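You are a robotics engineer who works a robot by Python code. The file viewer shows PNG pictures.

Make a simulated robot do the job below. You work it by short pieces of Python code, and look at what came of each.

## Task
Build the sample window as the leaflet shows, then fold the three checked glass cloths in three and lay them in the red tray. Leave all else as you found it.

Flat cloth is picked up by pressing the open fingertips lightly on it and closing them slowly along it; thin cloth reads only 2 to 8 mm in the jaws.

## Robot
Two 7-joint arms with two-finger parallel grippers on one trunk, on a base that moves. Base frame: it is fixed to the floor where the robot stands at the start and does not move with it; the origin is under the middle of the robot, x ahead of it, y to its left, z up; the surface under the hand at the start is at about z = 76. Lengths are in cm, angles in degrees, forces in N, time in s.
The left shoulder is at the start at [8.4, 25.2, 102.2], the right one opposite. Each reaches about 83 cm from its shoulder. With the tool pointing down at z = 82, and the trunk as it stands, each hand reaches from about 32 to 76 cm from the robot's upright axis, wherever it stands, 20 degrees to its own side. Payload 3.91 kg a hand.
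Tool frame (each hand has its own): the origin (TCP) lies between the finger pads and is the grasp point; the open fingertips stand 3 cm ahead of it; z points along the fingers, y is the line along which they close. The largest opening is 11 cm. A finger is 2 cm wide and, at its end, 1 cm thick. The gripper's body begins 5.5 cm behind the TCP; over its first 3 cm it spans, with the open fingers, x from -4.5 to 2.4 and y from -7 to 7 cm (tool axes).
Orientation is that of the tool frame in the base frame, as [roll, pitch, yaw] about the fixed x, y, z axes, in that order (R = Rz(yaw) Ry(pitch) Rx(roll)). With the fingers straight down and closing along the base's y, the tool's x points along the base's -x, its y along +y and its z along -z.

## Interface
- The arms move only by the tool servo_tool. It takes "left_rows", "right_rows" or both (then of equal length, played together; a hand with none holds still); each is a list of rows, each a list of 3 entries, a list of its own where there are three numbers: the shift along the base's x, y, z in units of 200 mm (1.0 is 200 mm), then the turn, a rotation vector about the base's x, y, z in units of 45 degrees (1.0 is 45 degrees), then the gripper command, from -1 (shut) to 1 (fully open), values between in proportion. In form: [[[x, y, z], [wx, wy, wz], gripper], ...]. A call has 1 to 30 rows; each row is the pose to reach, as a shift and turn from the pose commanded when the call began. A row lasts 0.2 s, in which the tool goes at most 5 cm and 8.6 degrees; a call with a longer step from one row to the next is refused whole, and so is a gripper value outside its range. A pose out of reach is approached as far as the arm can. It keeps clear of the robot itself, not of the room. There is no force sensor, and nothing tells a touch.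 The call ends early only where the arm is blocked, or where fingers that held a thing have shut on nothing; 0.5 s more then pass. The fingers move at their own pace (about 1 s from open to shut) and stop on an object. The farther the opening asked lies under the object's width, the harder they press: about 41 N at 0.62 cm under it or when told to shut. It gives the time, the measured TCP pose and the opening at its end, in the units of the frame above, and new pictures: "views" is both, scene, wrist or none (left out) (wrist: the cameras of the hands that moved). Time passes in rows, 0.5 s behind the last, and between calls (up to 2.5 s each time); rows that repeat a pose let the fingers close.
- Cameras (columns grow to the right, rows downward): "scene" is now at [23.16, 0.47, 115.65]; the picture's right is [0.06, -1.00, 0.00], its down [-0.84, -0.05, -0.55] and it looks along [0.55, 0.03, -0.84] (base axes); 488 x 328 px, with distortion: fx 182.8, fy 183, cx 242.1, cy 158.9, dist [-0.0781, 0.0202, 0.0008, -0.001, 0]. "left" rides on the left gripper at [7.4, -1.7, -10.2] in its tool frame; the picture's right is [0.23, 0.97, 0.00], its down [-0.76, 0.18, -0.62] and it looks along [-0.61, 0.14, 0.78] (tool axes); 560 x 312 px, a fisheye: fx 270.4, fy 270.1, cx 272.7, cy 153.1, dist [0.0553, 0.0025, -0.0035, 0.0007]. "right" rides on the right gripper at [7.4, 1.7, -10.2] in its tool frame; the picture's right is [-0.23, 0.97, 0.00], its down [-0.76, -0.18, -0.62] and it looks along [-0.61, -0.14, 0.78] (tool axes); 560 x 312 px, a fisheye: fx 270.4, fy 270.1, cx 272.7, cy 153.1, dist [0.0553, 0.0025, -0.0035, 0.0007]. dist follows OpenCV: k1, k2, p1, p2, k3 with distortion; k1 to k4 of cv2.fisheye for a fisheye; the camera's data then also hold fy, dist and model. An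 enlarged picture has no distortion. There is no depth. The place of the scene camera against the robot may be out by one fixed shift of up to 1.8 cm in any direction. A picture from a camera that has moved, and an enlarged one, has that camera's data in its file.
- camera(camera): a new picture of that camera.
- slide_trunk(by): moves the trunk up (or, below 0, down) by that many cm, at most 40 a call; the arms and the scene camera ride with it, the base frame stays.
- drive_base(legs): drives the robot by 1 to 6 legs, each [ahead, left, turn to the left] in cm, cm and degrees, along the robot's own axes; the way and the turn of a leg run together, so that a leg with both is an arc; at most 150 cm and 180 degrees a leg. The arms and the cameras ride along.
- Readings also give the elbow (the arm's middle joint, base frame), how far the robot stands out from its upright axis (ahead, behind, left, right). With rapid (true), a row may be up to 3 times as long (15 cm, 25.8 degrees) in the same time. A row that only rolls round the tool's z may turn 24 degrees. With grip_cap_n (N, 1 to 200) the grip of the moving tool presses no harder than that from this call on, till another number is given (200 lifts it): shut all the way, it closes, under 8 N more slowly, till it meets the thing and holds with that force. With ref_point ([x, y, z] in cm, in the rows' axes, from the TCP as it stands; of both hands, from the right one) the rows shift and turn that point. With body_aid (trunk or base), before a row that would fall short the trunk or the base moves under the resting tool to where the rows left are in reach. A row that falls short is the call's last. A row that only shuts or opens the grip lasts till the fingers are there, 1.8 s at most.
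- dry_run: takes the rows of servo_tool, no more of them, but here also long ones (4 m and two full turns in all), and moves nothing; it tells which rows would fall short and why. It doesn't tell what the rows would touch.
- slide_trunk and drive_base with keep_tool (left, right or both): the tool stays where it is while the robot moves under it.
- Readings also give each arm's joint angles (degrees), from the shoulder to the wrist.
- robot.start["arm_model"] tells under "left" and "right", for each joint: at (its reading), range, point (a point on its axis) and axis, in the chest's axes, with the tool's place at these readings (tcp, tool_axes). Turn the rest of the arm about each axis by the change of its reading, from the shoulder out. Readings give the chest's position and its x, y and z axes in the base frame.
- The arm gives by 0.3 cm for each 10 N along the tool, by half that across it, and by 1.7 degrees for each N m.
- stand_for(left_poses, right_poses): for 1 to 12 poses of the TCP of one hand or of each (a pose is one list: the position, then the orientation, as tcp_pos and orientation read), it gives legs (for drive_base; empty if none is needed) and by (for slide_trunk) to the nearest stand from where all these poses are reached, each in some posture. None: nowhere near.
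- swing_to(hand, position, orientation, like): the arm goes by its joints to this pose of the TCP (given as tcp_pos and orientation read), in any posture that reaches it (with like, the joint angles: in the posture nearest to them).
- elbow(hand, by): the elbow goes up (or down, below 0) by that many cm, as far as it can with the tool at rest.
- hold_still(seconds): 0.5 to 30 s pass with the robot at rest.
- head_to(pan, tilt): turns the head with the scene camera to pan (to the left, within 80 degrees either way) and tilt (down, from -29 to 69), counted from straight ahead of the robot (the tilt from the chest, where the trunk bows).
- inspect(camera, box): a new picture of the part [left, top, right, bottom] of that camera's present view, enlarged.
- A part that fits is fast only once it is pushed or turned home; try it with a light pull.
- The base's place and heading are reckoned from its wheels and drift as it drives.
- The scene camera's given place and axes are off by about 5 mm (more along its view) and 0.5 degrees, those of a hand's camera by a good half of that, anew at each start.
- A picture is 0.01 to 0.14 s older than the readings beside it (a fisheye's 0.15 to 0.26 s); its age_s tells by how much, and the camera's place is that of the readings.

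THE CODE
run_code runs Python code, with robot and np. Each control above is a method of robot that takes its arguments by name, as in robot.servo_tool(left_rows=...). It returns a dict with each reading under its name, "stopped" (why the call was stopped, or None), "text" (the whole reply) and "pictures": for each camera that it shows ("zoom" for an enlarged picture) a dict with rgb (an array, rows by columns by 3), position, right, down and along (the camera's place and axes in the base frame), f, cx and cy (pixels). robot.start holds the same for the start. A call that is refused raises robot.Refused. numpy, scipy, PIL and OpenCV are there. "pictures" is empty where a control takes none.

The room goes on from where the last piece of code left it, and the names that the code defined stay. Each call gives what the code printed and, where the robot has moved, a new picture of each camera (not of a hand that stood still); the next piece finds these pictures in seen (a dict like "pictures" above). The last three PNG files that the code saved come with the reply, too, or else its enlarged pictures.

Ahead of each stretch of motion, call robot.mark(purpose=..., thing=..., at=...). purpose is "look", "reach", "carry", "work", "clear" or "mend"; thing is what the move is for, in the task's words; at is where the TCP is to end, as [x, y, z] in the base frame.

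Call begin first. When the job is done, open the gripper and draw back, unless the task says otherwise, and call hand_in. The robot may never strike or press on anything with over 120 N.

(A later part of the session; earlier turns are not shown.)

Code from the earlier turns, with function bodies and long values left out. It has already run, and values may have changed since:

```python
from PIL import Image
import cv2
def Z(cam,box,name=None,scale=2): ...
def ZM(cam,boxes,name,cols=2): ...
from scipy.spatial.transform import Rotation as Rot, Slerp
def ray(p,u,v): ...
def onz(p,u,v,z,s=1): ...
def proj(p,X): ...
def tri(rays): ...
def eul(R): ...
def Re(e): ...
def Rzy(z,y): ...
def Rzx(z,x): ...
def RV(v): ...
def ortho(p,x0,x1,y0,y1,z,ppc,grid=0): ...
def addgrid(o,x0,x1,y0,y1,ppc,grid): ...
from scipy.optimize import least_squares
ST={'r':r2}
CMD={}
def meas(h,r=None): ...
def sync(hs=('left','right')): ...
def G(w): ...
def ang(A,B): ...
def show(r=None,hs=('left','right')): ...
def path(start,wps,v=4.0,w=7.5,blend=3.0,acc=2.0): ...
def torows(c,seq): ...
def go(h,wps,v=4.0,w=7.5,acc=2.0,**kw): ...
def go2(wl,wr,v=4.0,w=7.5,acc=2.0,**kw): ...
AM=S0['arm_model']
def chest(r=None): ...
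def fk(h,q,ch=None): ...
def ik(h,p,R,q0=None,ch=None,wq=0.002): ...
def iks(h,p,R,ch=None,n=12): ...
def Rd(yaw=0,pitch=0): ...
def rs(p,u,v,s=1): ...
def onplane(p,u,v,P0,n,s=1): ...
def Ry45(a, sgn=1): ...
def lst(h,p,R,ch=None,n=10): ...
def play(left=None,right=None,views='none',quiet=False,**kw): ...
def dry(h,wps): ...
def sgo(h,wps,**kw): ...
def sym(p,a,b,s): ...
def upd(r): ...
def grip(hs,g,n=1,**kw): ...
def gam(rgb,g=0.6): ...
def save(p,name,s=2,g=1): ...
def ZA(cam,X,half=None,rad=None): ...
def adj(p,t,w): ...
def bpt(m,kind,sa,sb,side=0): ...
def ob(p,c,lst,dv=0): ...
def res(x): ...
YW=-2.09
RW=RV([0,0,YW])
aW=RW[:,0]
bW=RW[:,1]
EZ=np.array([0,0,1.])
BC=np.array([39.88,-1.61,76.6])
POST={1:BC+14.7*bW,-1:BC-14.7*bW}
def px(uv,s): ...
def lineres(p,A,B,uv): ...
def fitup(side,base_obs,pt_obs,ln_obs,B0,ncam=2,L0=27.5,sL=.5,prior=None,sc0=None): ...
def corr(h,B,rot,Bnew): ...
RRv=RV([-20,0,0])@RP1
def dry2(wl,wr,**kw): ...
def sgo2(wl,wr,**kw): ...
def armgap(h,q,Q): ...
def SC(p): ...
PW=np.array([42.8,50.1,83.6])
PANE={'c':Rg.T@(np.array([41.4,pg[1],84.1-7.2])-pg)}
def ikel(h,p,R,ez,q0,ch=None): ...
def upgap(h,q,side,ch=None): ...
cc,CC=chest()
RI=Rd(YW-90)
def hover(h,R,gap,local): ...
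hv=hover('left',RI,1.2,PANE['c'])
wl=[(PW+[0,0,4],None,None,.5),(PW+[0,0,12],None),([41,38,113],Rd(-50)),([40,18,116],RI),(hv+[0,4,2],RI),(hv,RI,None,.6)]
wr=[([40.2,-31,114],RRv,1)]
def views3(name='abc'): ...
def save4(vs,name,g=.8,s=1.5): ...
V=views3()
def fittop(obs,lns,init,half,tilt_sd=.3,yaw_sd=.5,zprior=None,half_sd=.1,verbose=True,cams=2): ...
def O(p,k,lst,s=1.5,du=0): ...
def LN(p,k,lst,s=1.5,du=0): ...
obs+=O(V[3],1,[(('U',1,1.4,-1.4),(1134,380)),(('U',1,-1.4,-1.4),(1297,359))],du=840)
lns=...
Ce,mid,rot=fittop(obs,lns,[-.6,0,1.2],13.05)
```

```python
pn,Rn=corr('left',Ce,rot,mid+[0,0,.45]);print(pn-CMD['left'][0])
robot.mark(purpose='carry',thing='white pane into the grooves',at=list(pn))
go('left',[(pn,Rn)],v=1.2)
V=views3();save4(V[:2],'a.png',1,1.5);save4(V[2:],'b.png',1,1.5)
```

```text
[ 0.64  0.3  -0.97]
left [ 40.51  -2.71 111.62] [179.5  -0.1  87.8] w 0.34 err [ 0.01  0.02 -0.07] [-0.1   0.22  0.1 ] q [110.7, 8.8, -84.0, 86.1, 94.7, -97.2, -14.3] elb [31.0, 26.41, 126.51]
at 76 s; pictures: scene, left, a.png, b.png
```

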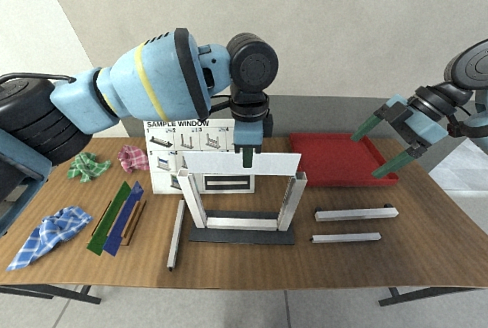

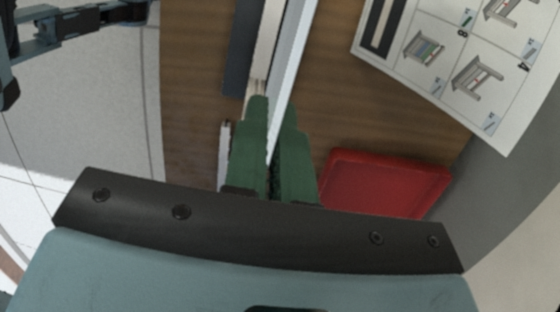

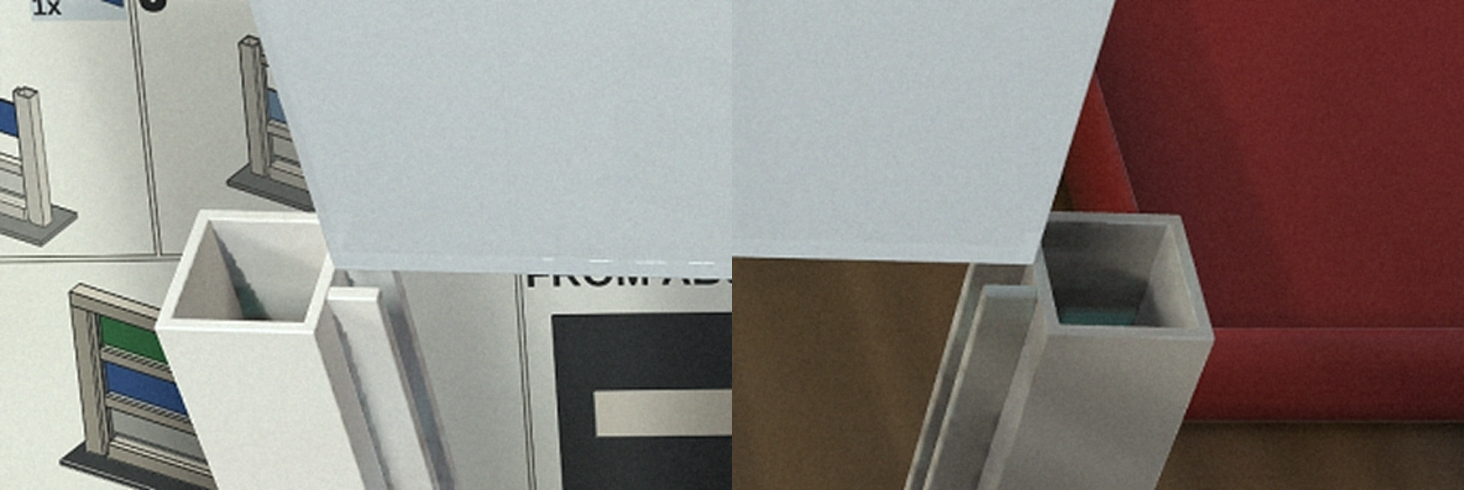

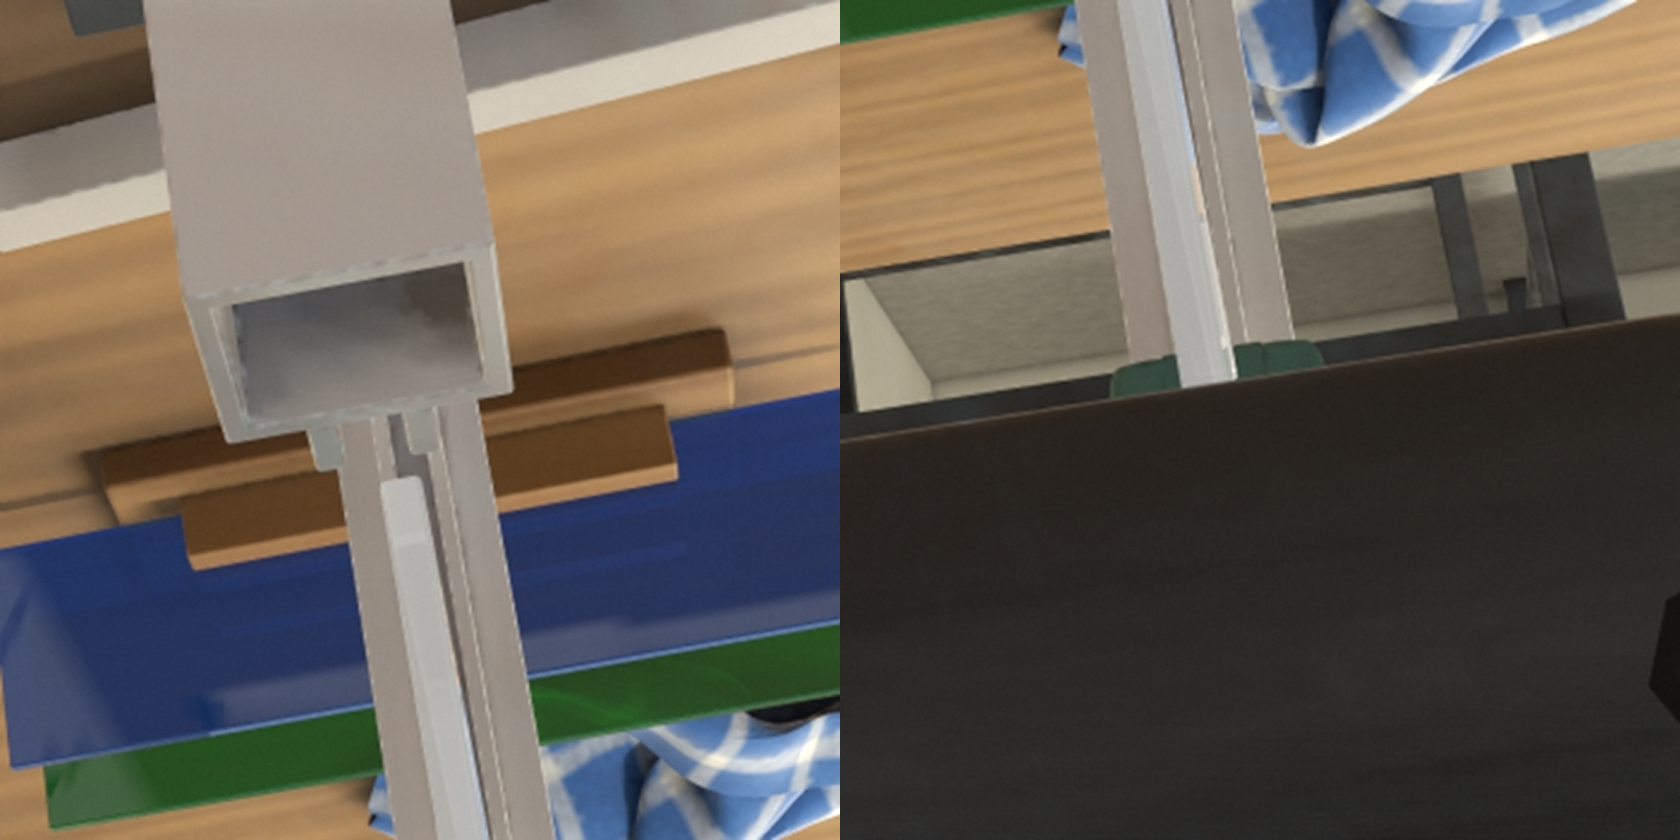

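```python
def topobs(V):
    o=O(V[0],0,[(('U',1,-1.4,1.4),(157,331)),(('U',1,-1.4,-1.4),(315,335)),(('U',1,1.4,1.4),(200,210)),(('U',1,-.6,-2.37),(378,299)),(('U',1,-.35,-2.37),(380,287))])
    o+=O(V[1],0,[(('U',-1,-1.4,1.4),(1214,341)),(('U',-1,-1.4,-1.4),(1047,334)),(('U',-1,1.4,1.4),(1179,215)),(('U',-1,-.6,-2.37),(985,297)),(('U',-1,-.35,-2.37),(983,284))],du=732)
    o+=O(V[2],1,[(('U',-1,1.4,1.4),(188,300)),(('U',-1,-1.4,1.4),(492,240)),(('U',-1,-1.4,-1.4),(513,390)),(('U',-1,1.4,-1.4),(229,443)),(('U',-1,.6,-2.37),(317,470)),(('U',-1,-.35,-2.37),(413,453)),(('U',-1,-.6,-2.37),(438,449))])
    o+=O(V[3],1,[(('U',1,1.4,-1.4),(1134,380)),(('U',1,-1.4,-1.4),(1297,359))],du=840)
    return o
obs=topobs(V)+O(V[0],0,[(('P',1,-.2,0,0),(334,269))])+O(V[1],0,[(('P',-1,-.2,0,0),(1034,264))],du=732)+O(V[2],1,[(('P',-1,.2,0,0),(381,483)),(('P',-1,-.2,0,0),(421,476))])
lns=LN(V[0],0,[(('P',1,-.2,0,0),('P',1,-.2,0,7),(251,0))])+LN(V[1],0,[(('P',-1,-.2,0,0),('P',-1,-.2,0,7),(1114,0))],du=732)+LN(V[2],1,[(('P',-1,-.2,0,0),('P',-1,-.2,0,7),(487,839))])
Ce,mid,rot=fittop(obs,lns,[0,0,.45],13.18)
```

```text
tops [0.06 0.09 0.46] [ 0.07 -0.05 -0.16] span 29.55 | part off [-0.2  -0.01  0.62] rot [-0.1  -0.03  0.01] half 13.12
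ends off: left [-0.22 -0.27  0.6 ] right [-0.19  0.24  0.65]
res [-0.8 -1.  -0.8 -1.2 -0.3  0.9  0.7  0.3  1.4  1.2 -0.3 -1.1  0.8  0.1
  0.6  0.4 -0.7 -0.6 -0.8  0.6 -0.7 -1.1  0.5  0.2 -1.4 -0.4  0.2 -1.3
  2.1  0.8 -0.   0.9 -0.3  0.6  0.9  1.3 -0.9 -1.1  0.9 -0.4 -0.8  0.4
  0.2  0.2  0.4 -0.1 -0.9  0.9  0.8] cams [ 0.28 -0.95  0.16  0.11 -0.1   0.12 -0.17 -0.27 -0.32  0.65  0.43  0.07]
at 76 s; pictures: none, as the robot has not moved
```

```python
go('left',[(CMD['left'][0]+[0.21,0,-0.4],None)],v=1)
V=views3();save4(V[:2],'a.png',1,1.5);save4(V[2:3],'b.png',1,1.5)
```

```text
left [ 40.78  -2.72 111.28] [179.5  -0.3  87.8] w 0.34 err [ 0.07  0.01 -0.01] [0.1  0.22 0.1 ] q [110.4, 8.6, -84.3, 85.5, 94.3, -97.1, -14.7] elb [31.1, 26.3, 126.31]
at 77 s; pictures: scene, left, a.png, b.png
```

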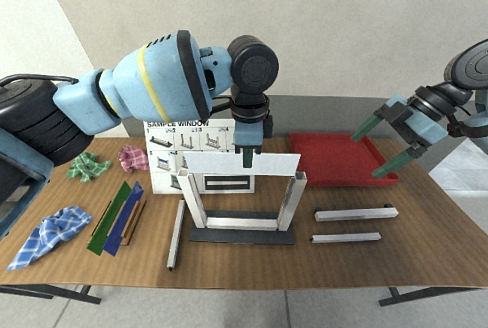

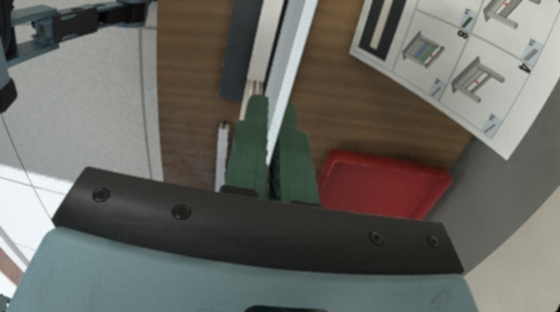

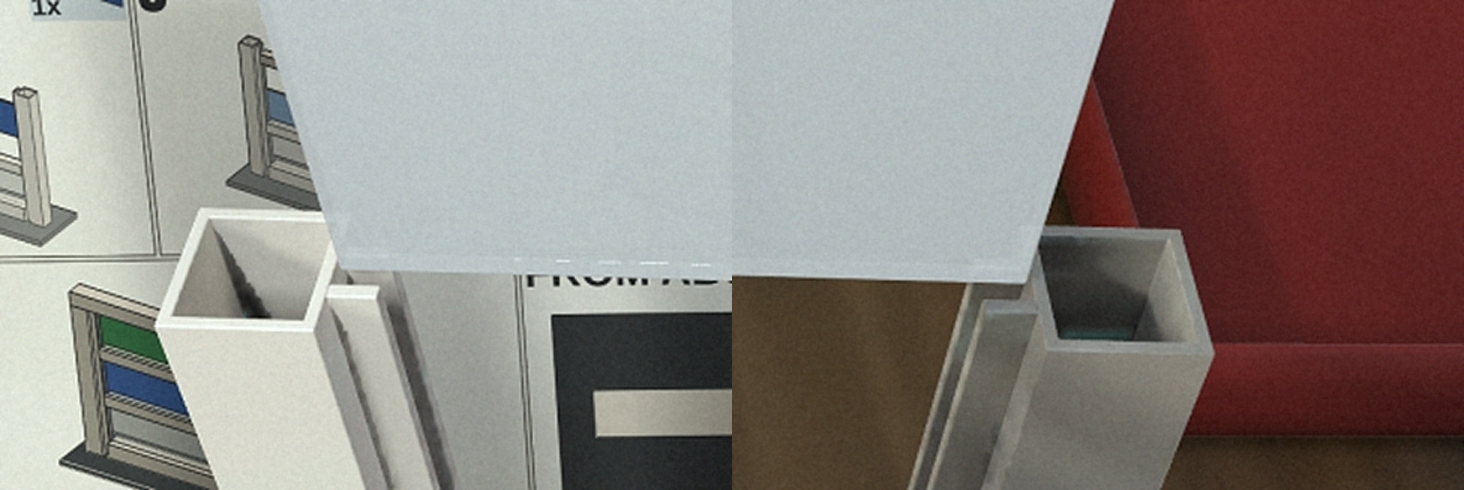

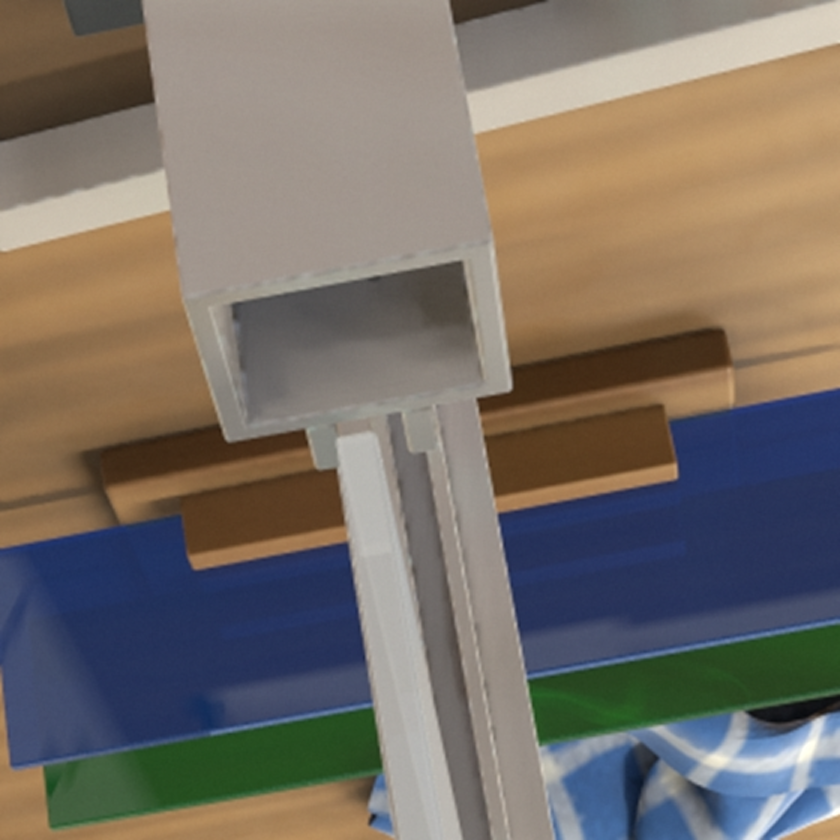

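```python
obs=O(V[0],0,[(('U',1,-1.4,1.4),(157,329)),(('U',1,-1.4,-1.4),(315,333)),(('U',1,1.4,1.4),(200,208)),(('U',1,-.6,-2.37),(378,298)),(('U',1,-.35,-2.37),(380,286)),(('P',1,-.2,0,0),(340,269))])
obs+=O(V[1],0,[(('U',-1,-1.4,1.4),(1215,355)),(('U',-1,-1.4,-1.4),(1048,349)),(('U',-1,1.4,1.4),(1180,230)),(('U',-1,-.6,-2.37),(986,312)),(('U',-1,-.35,-2.37),(984,299)),(('P',-1,-.2,0,0),(1026,284))],du=732)
obs+=[o for o in topobs(V) if o[1]==1]+O(V[2],1,[(('P',-1,.2,0,0),(335,437)),(('P',-1,-.2,0,0),(376,431))])
lns=LN(V[0],0,[(('P',1,-.2,0,0),('P',1,-.2,0,7),(258,0))])+LN(V[1],0,[(('P',-1,-.2,0,0),('P',-1,-.2,0,7),(1113,0))],du=732)+LN(V[2],1,[(('P',-1,.2,0,0),('P',-1,.2,0,7),(398,839))])
Ce,mid,rot=fittop(obs,lns,[0,0,.2],13.12)
```

```text
tops [0.05 0.08 0.34] [ 0.06 -0.06 -0.11] span 29.55 | part off [0.19 0.01 0.08] rot [ 0.02  0.26 -0.06] half 13.19
ends off: left [ 0.19 -0.17  0.08] right [0.17 0.19 0.07]
res [-0.9 -0.9 -0.9 -0.9 -0.1  1.   0.6  0.1  1.4  0.9  0.5 -0.1 -0.1 -0.4
  0.7  0.1  0.8  0.1 -0.8 -0.7 -1.   0.5 -0.5  0.2 -0.9 -1.2  0.3  0.4
 -1.4 -0.2  0.3 -1.5  2.1  0.7  0.1  0.9 -0.2  0.7  0.9  1.1 -0.9 -0.9
  0.4  0.4 -0.3 -0.3 -0.4  0.5  0.2] cams [ 0.31 -0.94  0.14  0.07 -0.07  0.15 -0.23 -0.26 -0.32  0.65  0.28  0.05]
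at 77 s; pictures: none, as the robot has not moved
```

```python
go('left',[(CMD['left'][0]+[-0.14,0,0],None)],v=1,acc=1)
V=views3();save4(V[:2],'a.png',1,1.5);save4(V[2:3],'b.png',1,1.2)
```

```text
left [ 40.63  -2.72 111.27] [179.4  -0.4  87.8] w 0.34 err [ 0.06  0.01 -0.02] [0.2  0.11 0.1 ] q [110.4, 8.6, -84.3, 85.8, 94.3, -97.1, -14.5] elb [31.1, 26.3, 126.31]
at 78 s; pictures: scene, a.png, b.png
```

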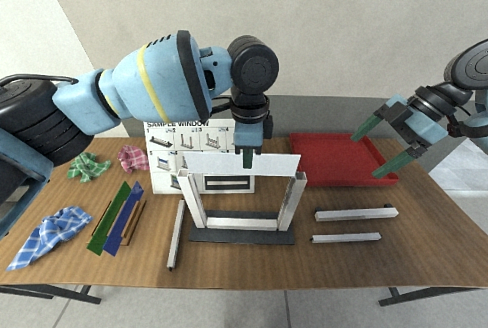

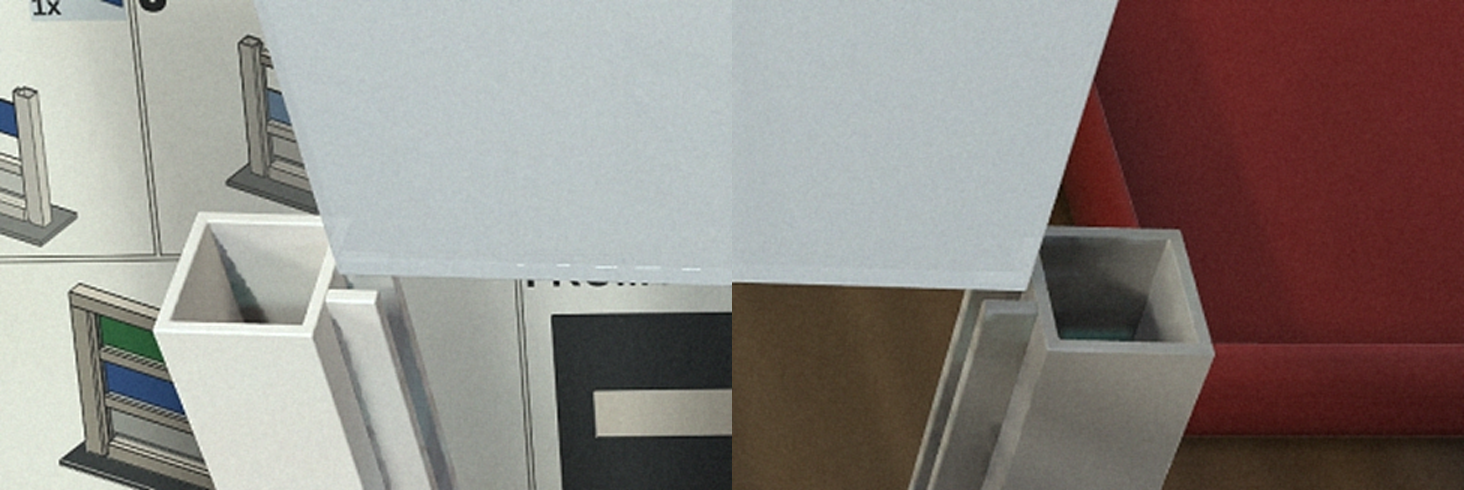

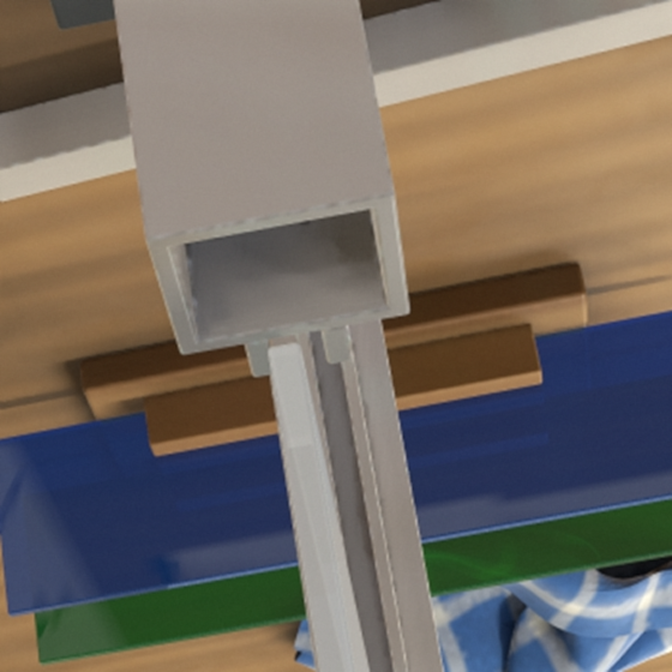

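```python
XL=POST[1]+[0,0,28.3]-1.6*bW;XR=POST[-1]+[0,0,28.3]+1.6*bW
a=ZA('scene',XL,half=9);b=ZA('scene',XR,half=9);c=ZA('right',XR,half=16);d=ZA('right',XL,half=25)
save4([a,b],'a.png',1,1.5);save4([c,d],'b.png',1,1.5);print(a['f'],c['f'])
```

```text
2616.6 2089.1
at 78 s; pictures: a.png, b.png
```

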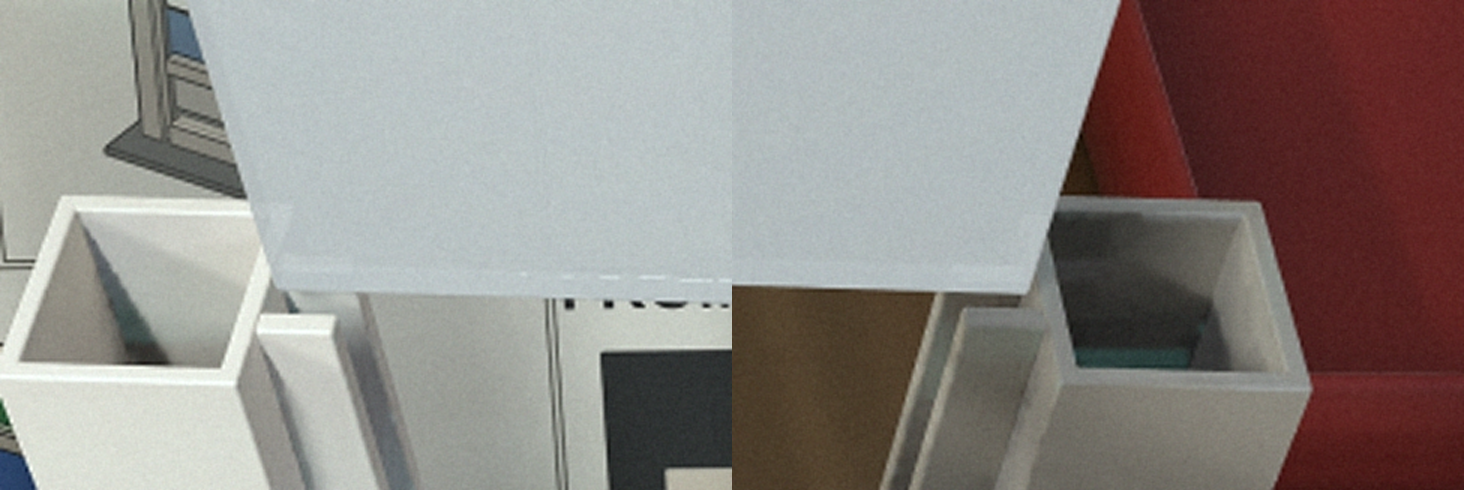

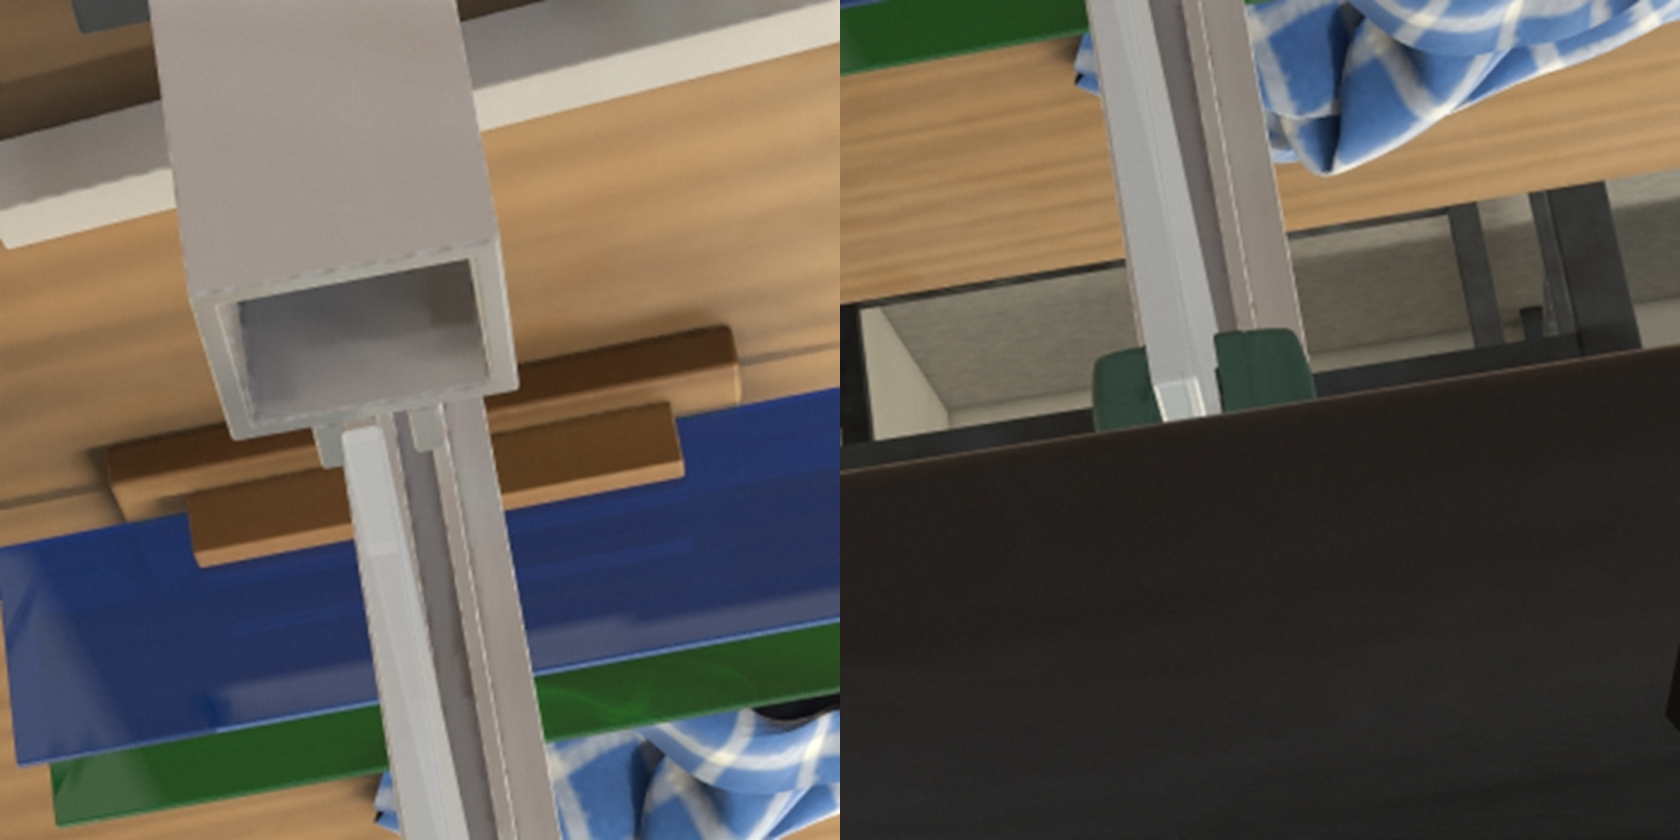

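```python
p0=CMD['left'][0].copy()
go('left',[(p0+[-0.03,0,0.25],None),(p0+[-0.14,0,0.25],None)],v=.3,acc=1)
a=ZA('scene',XL,half=9);b=ZA('scene',XR,half=9);c=ZA('right',XR,half=16)
save4([a,b],'a.png',1,1.5);save4([c],'b.png',1,1.5)
```

```text
left [ 40.46  -2.7  111.45] [179.4   0.   87.8] w 0.34 err [ 0.03  0.03 -0.09] [-0.2   0.13  0.1 ] q [110.5, 8.9, -83.9, 86.3, 94.5, -97.1, -14.2] elb [31.0, 26.49, 126.29]
at 78 s; pictures: scene, a.png, b.png
```

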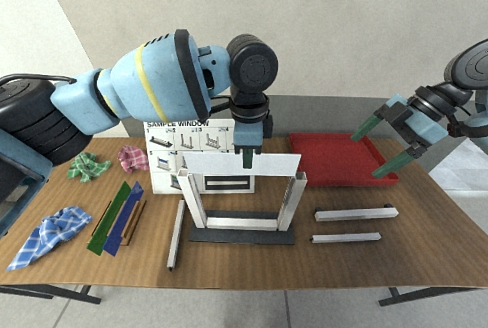

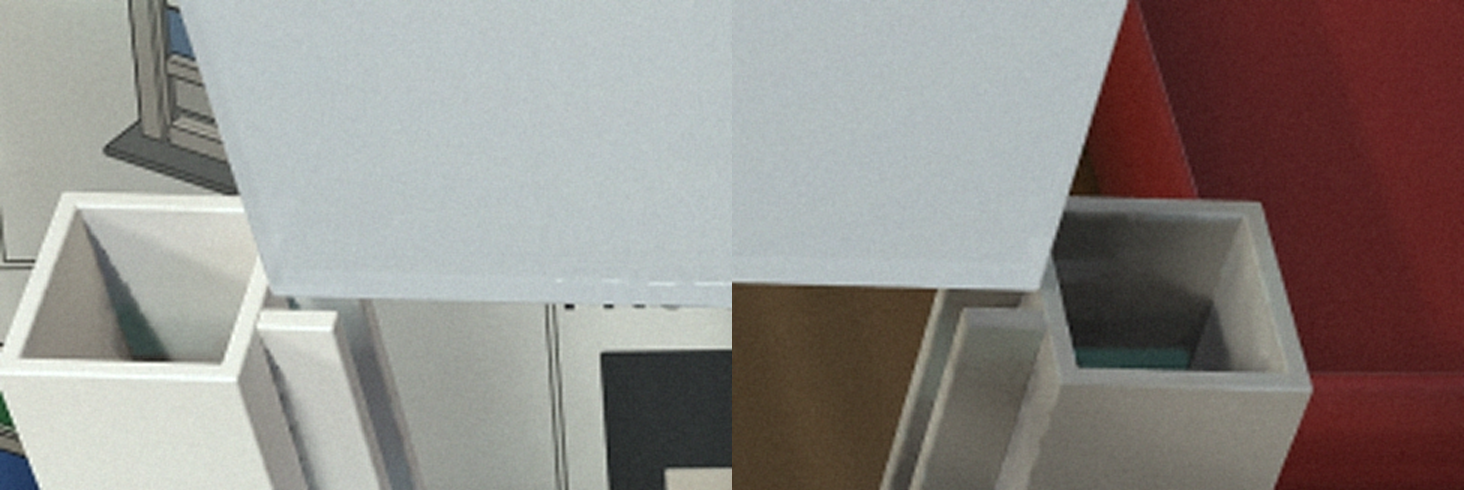

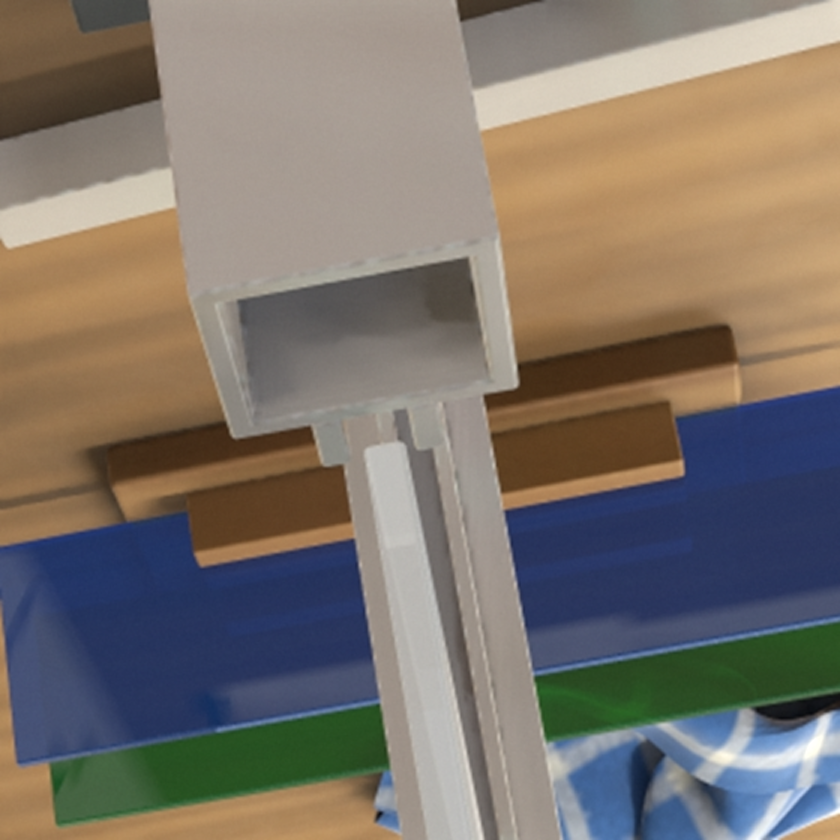

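```python
p0=CMD['left'][0]+[0.04,0,0]
robot.mark(purpose='work',thing='white pane down the grooves',at=list(p0-[0,0,25.6]))
go('left',[(p0+[0,0,-.7],None,None,.5),(p0+[0,0,-2.5],None)],v=.7)
a=ZA('scene',XL,half=9);b=ZA('scene',XR,half=9);c=ZA('right',XR,half=16)
save4([a,b],'a.png',1,1.5);save4([c],'b.png',1,1.2)
q=ST['r']['left_joint angles']
for k in range(5):
    q,e=ik('left',p0-[0,0,5*(k+1)+.6],CMD['left'][1],q,wq=.005);print(q.round(),fk('left',q)[2][3].round(),upgap('left',q,1))
```

```text
left [ 40.51  -2.68 108.98] [179.4  -0.1  87.8] w 0.34 err [ 0.04  0.05 -0.06] [-0.1   0.12  0.1 ] q [109.2, 9.2, -86.3, 87.2, 93.3, -94.5, -14.0] elb [31.21, 26.58, 125.31]
[107.   9. -88.  88.  91. -92. -14.] [ 31.  27. 124.] 19.8
[102.   9. -92.  88.  87. -88. -14.] [ 31.  27. 121.] 16.0
[ 98.   9. -95.  86.  83. -84. -14.] [ 31.  26. 119.] 12.1
[ 94.   8. -98.  83.  79. -80. -15.] [ 31.  26. 116.] 8.5
[  90.    7. -100.   79.   76.  -76.  -17.] [ 30.  25. 113.] 5.5
at 80 s; pictures: scene, left, a.png, b.png
```

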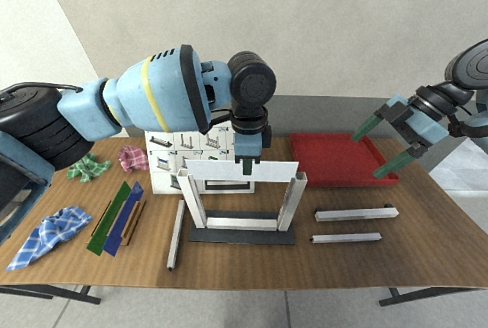

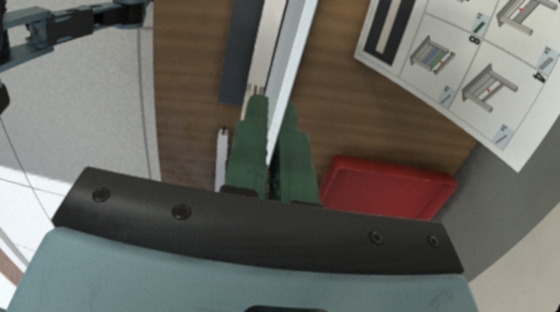

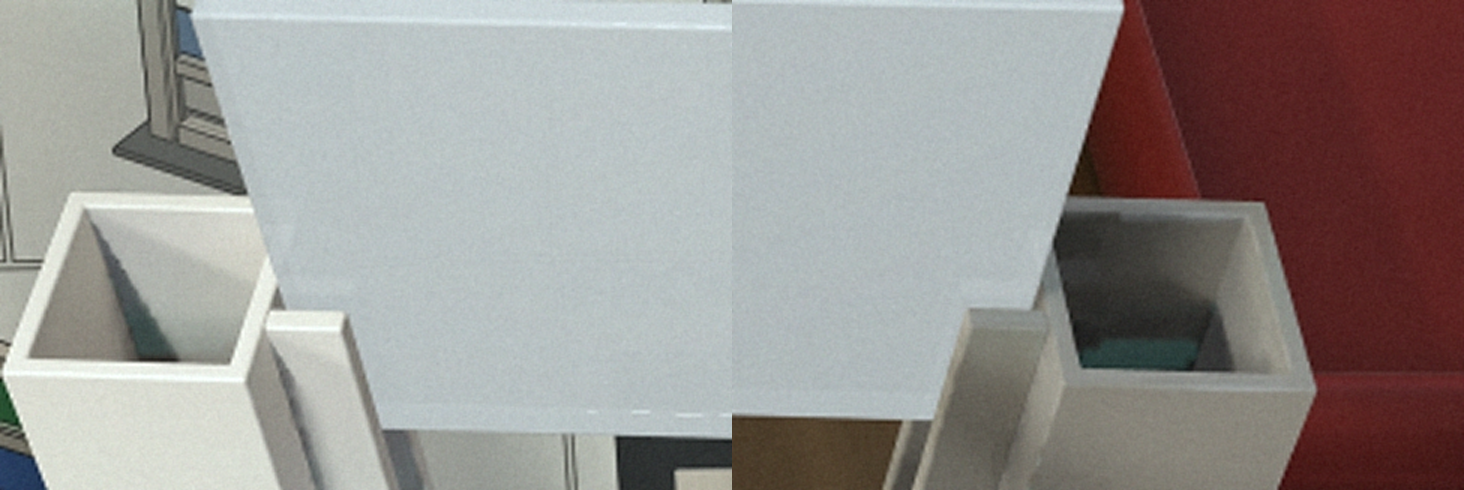

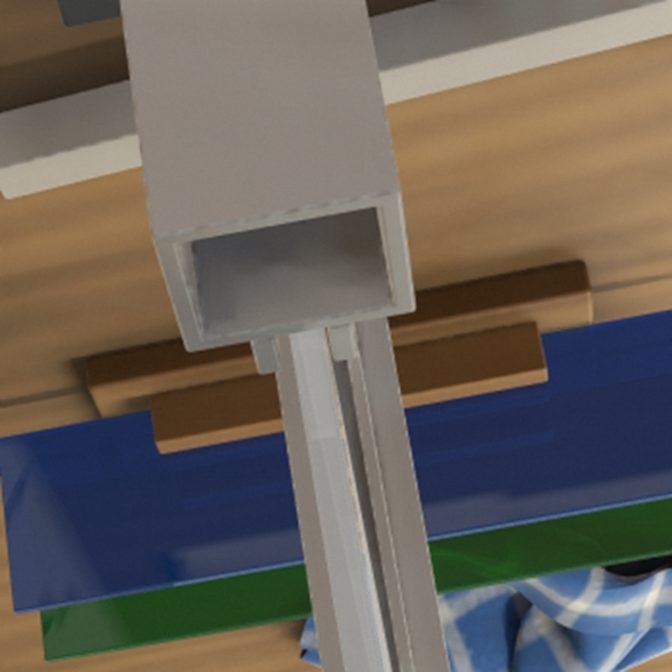

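```python
r=robot.elbow(hand='left',by=11);ST['r']=r;show(r,('left',));print(r['text'].split('\n')[-1],r['stopped'])
q=ST['r']['left_joint angles']
for k in range(5):
    q,e=ik('left',p0-[0,0,5*(k+1)+.6],CMD['left'][1],q,wq=.005);print(q.round(),fk('left',q)[2][3].round(),upgap('left',q,1))
a=ZA('scene',XL,half=9);b=ZA('scene',XR,half=9)
save4([a,b],'a.png',1,1.5)
```

```text
left [ 40.46  -2.69 108.97] [179.2  -0.3  87.9] w 0.34 err [-0.01  0.04 -0.07] [ 0.09 -0.08  0.2 ] q [131.9, 4.7, -115.6, 87.4, 118.7, -70.7, -20.5] elb [28.3, 24.31, 136.68]
head pan, tilt: [0.0, 44.9] None
[ 129.    4. -117.   88.  117.  -68.  -20.] [ 29.  24. 135.] 23.7
[ 125.    3. -121.   88.  113.  -63.  -18.] [ 30.  23. 133.] 19.6
[ 120.    1. -124.   86.  109.  -59.  -17.] [ 31.  22. 130.] 15.7
[ 115.   -1. -127.   83.  106.  -55.  -16.] [ 31.  21. 127.] 12.1
[ 109.   -3. -130.   79.  104.  -52.  -17.] [ 31.  20. 123.] 8.9
at 82 s; pictures: scene, a.png
```

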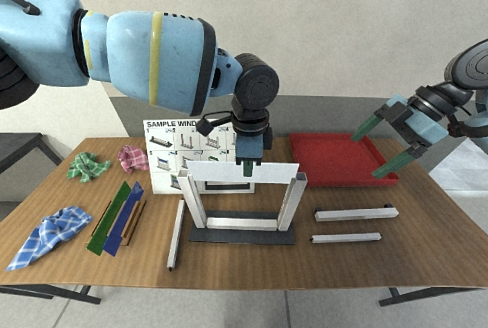

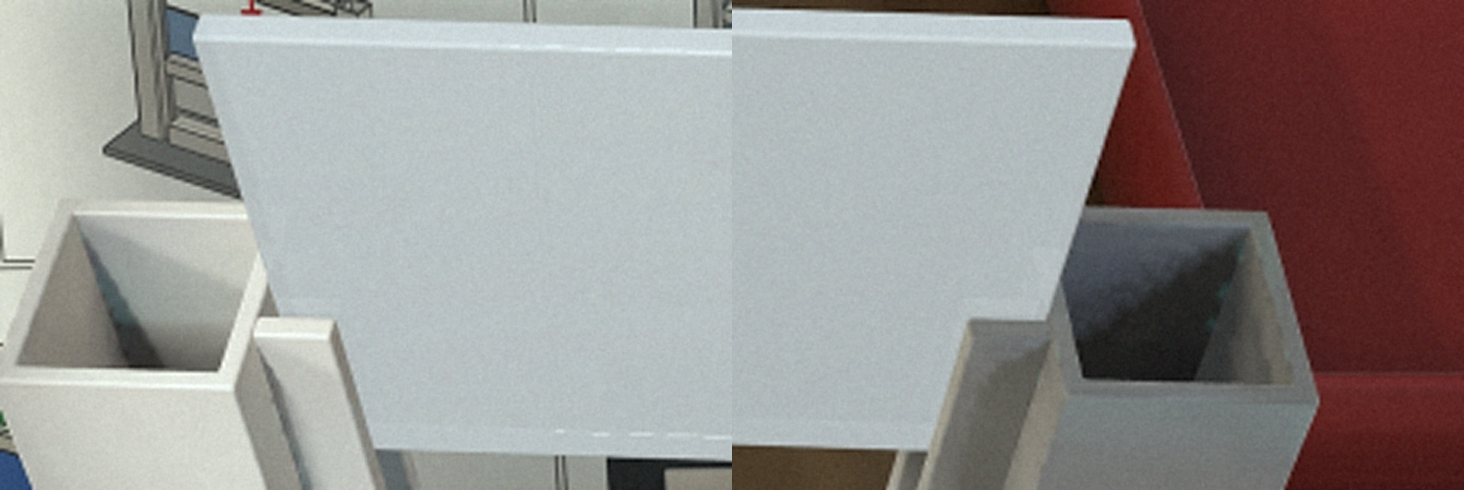

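```python
p1=p0+[0.3,0.05,0]
go('left',[(p1+[0,0,-4],None,None,.5),(p1+[0,0,-19.5],None)],v=2)
q=ST['r']['left_joint angles'];print(upgap('left',q,1))
q,e=ik('left',p1-[0,0,25.6],CMD['left'][1],q,wq=.005);print(q.round(),fk('left',q)[2][3].round(),upgap('left',q,1))
a=ZA('scene',XL,half=9);b=ZA('scene',XR,half=9)
save4([a,b],'a.png',1,1.5);Z('scene',[160,120,330,250],'b.png',2.5)
```

```text
left [40.81 -2.64 92.04] [179.1  -0.5  87.7] w 0.34 err [0.04 0.04 0.  ] [ 0.29 -0.19 -0.  ] q [116.1, -0.7, -126.7, 83.3, 107.2, -56.0, -17.1] elb [30.9, 21.5, 127.5]
12.9
[ 109.   -3. -130.   78.  104.  -52.  -17.] [ 31.  20. 123.] 8.8
at 84 s; pictures: scene, left, a.png, b.png
```

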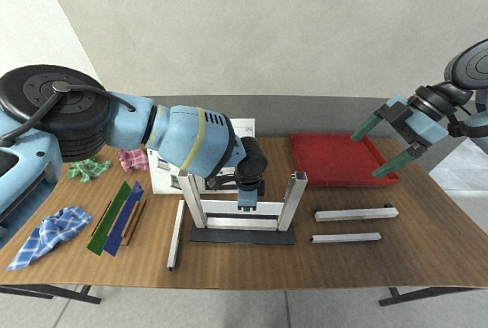

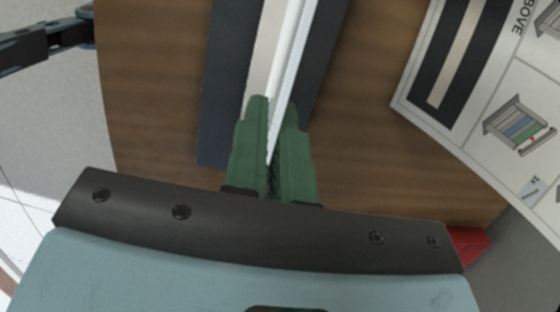

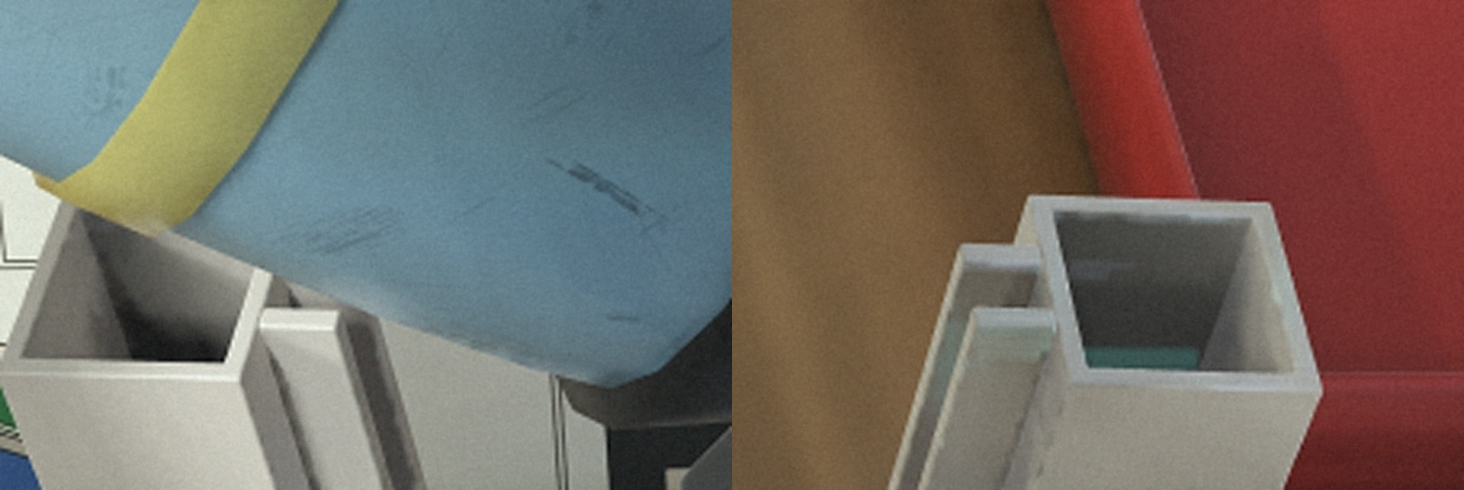

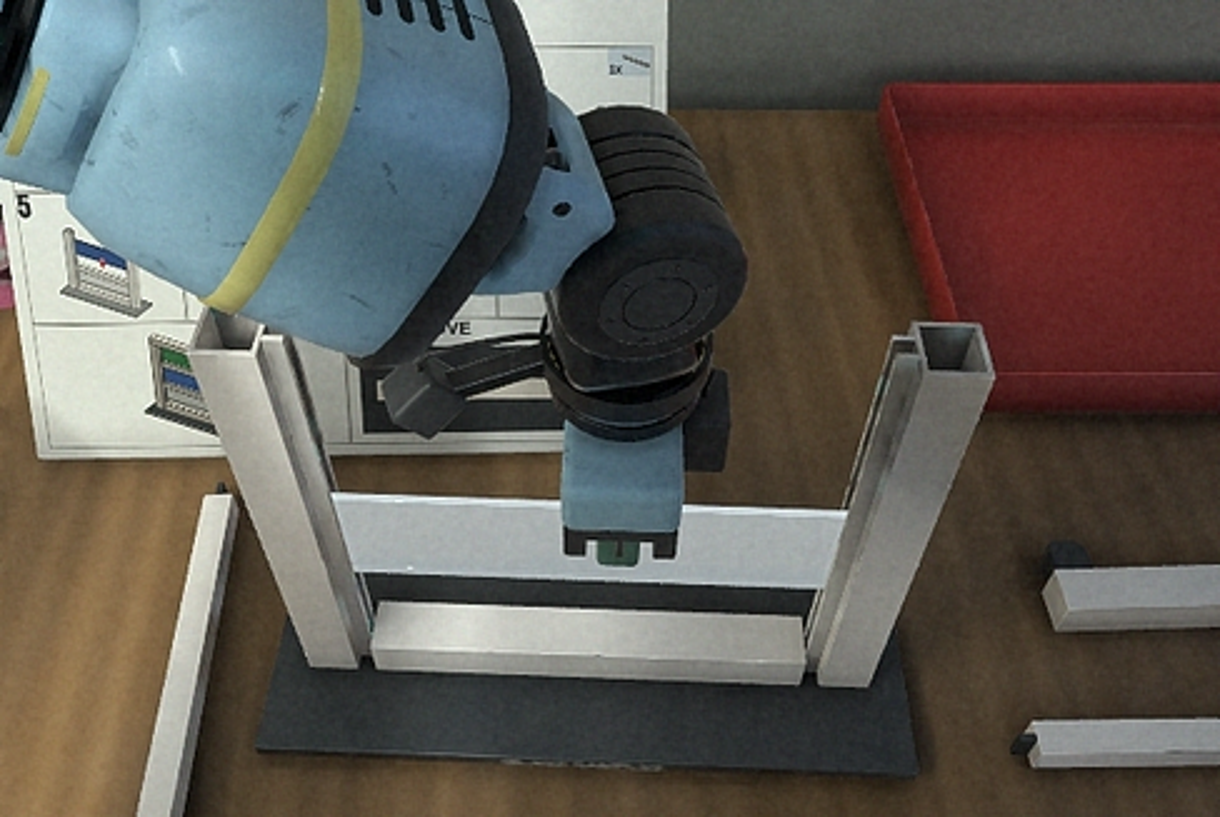

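```python
go('left',[(p1+[0,0,-24.5],None),(p1+[0,0,-25.75],None,None,.35)],v=1.8)
Z('scene',[180,190,310,255],'b.png',2.5);print(upgap('left',ST['r']['left_joint angles'],1))
```

```text
left [40.81 -2.61 86.16] [179.2  -0.4  87.6] w 0.34 err [0.04 0.07 0.37] [ 0.19 -0.09 -0.1 ] q [107.3, -1.5, -126.9, 77.9, 100.8, -54.8, -17.0] elb [31.11, 20.97, 122.41]
8.6
at 86 s; pictures: scene, left, b.png
```

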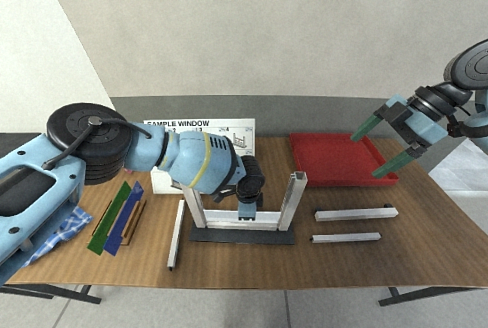

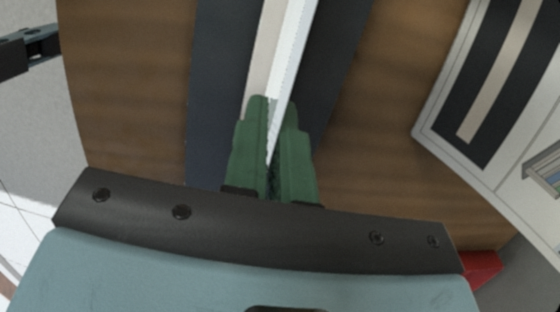

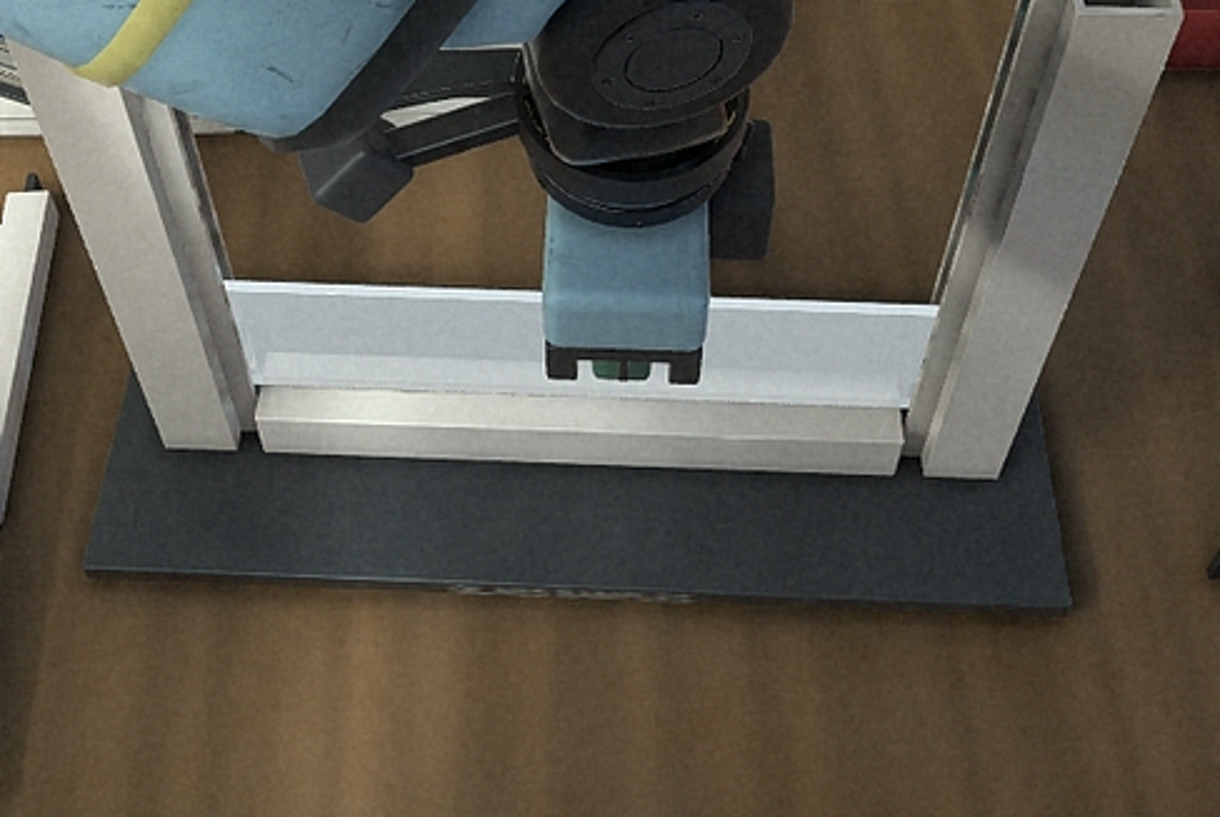

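```python
robot.mark(purpose='clear',thing='white pane',at=[40.8,-2.7,112])
p2=CMD['left'][0]+[0,0,.37]
play(left=[(p2,CMD['left'][1],G(3))],quiet=True)
zs=Z('scene',[150,190,200,280],'a.png',2.5);zs_=SC(zs);print(zs['rgb'].shape)
```

```text
(327, 488, 3)
at 87 s; pictures: scene, left, a.png
```

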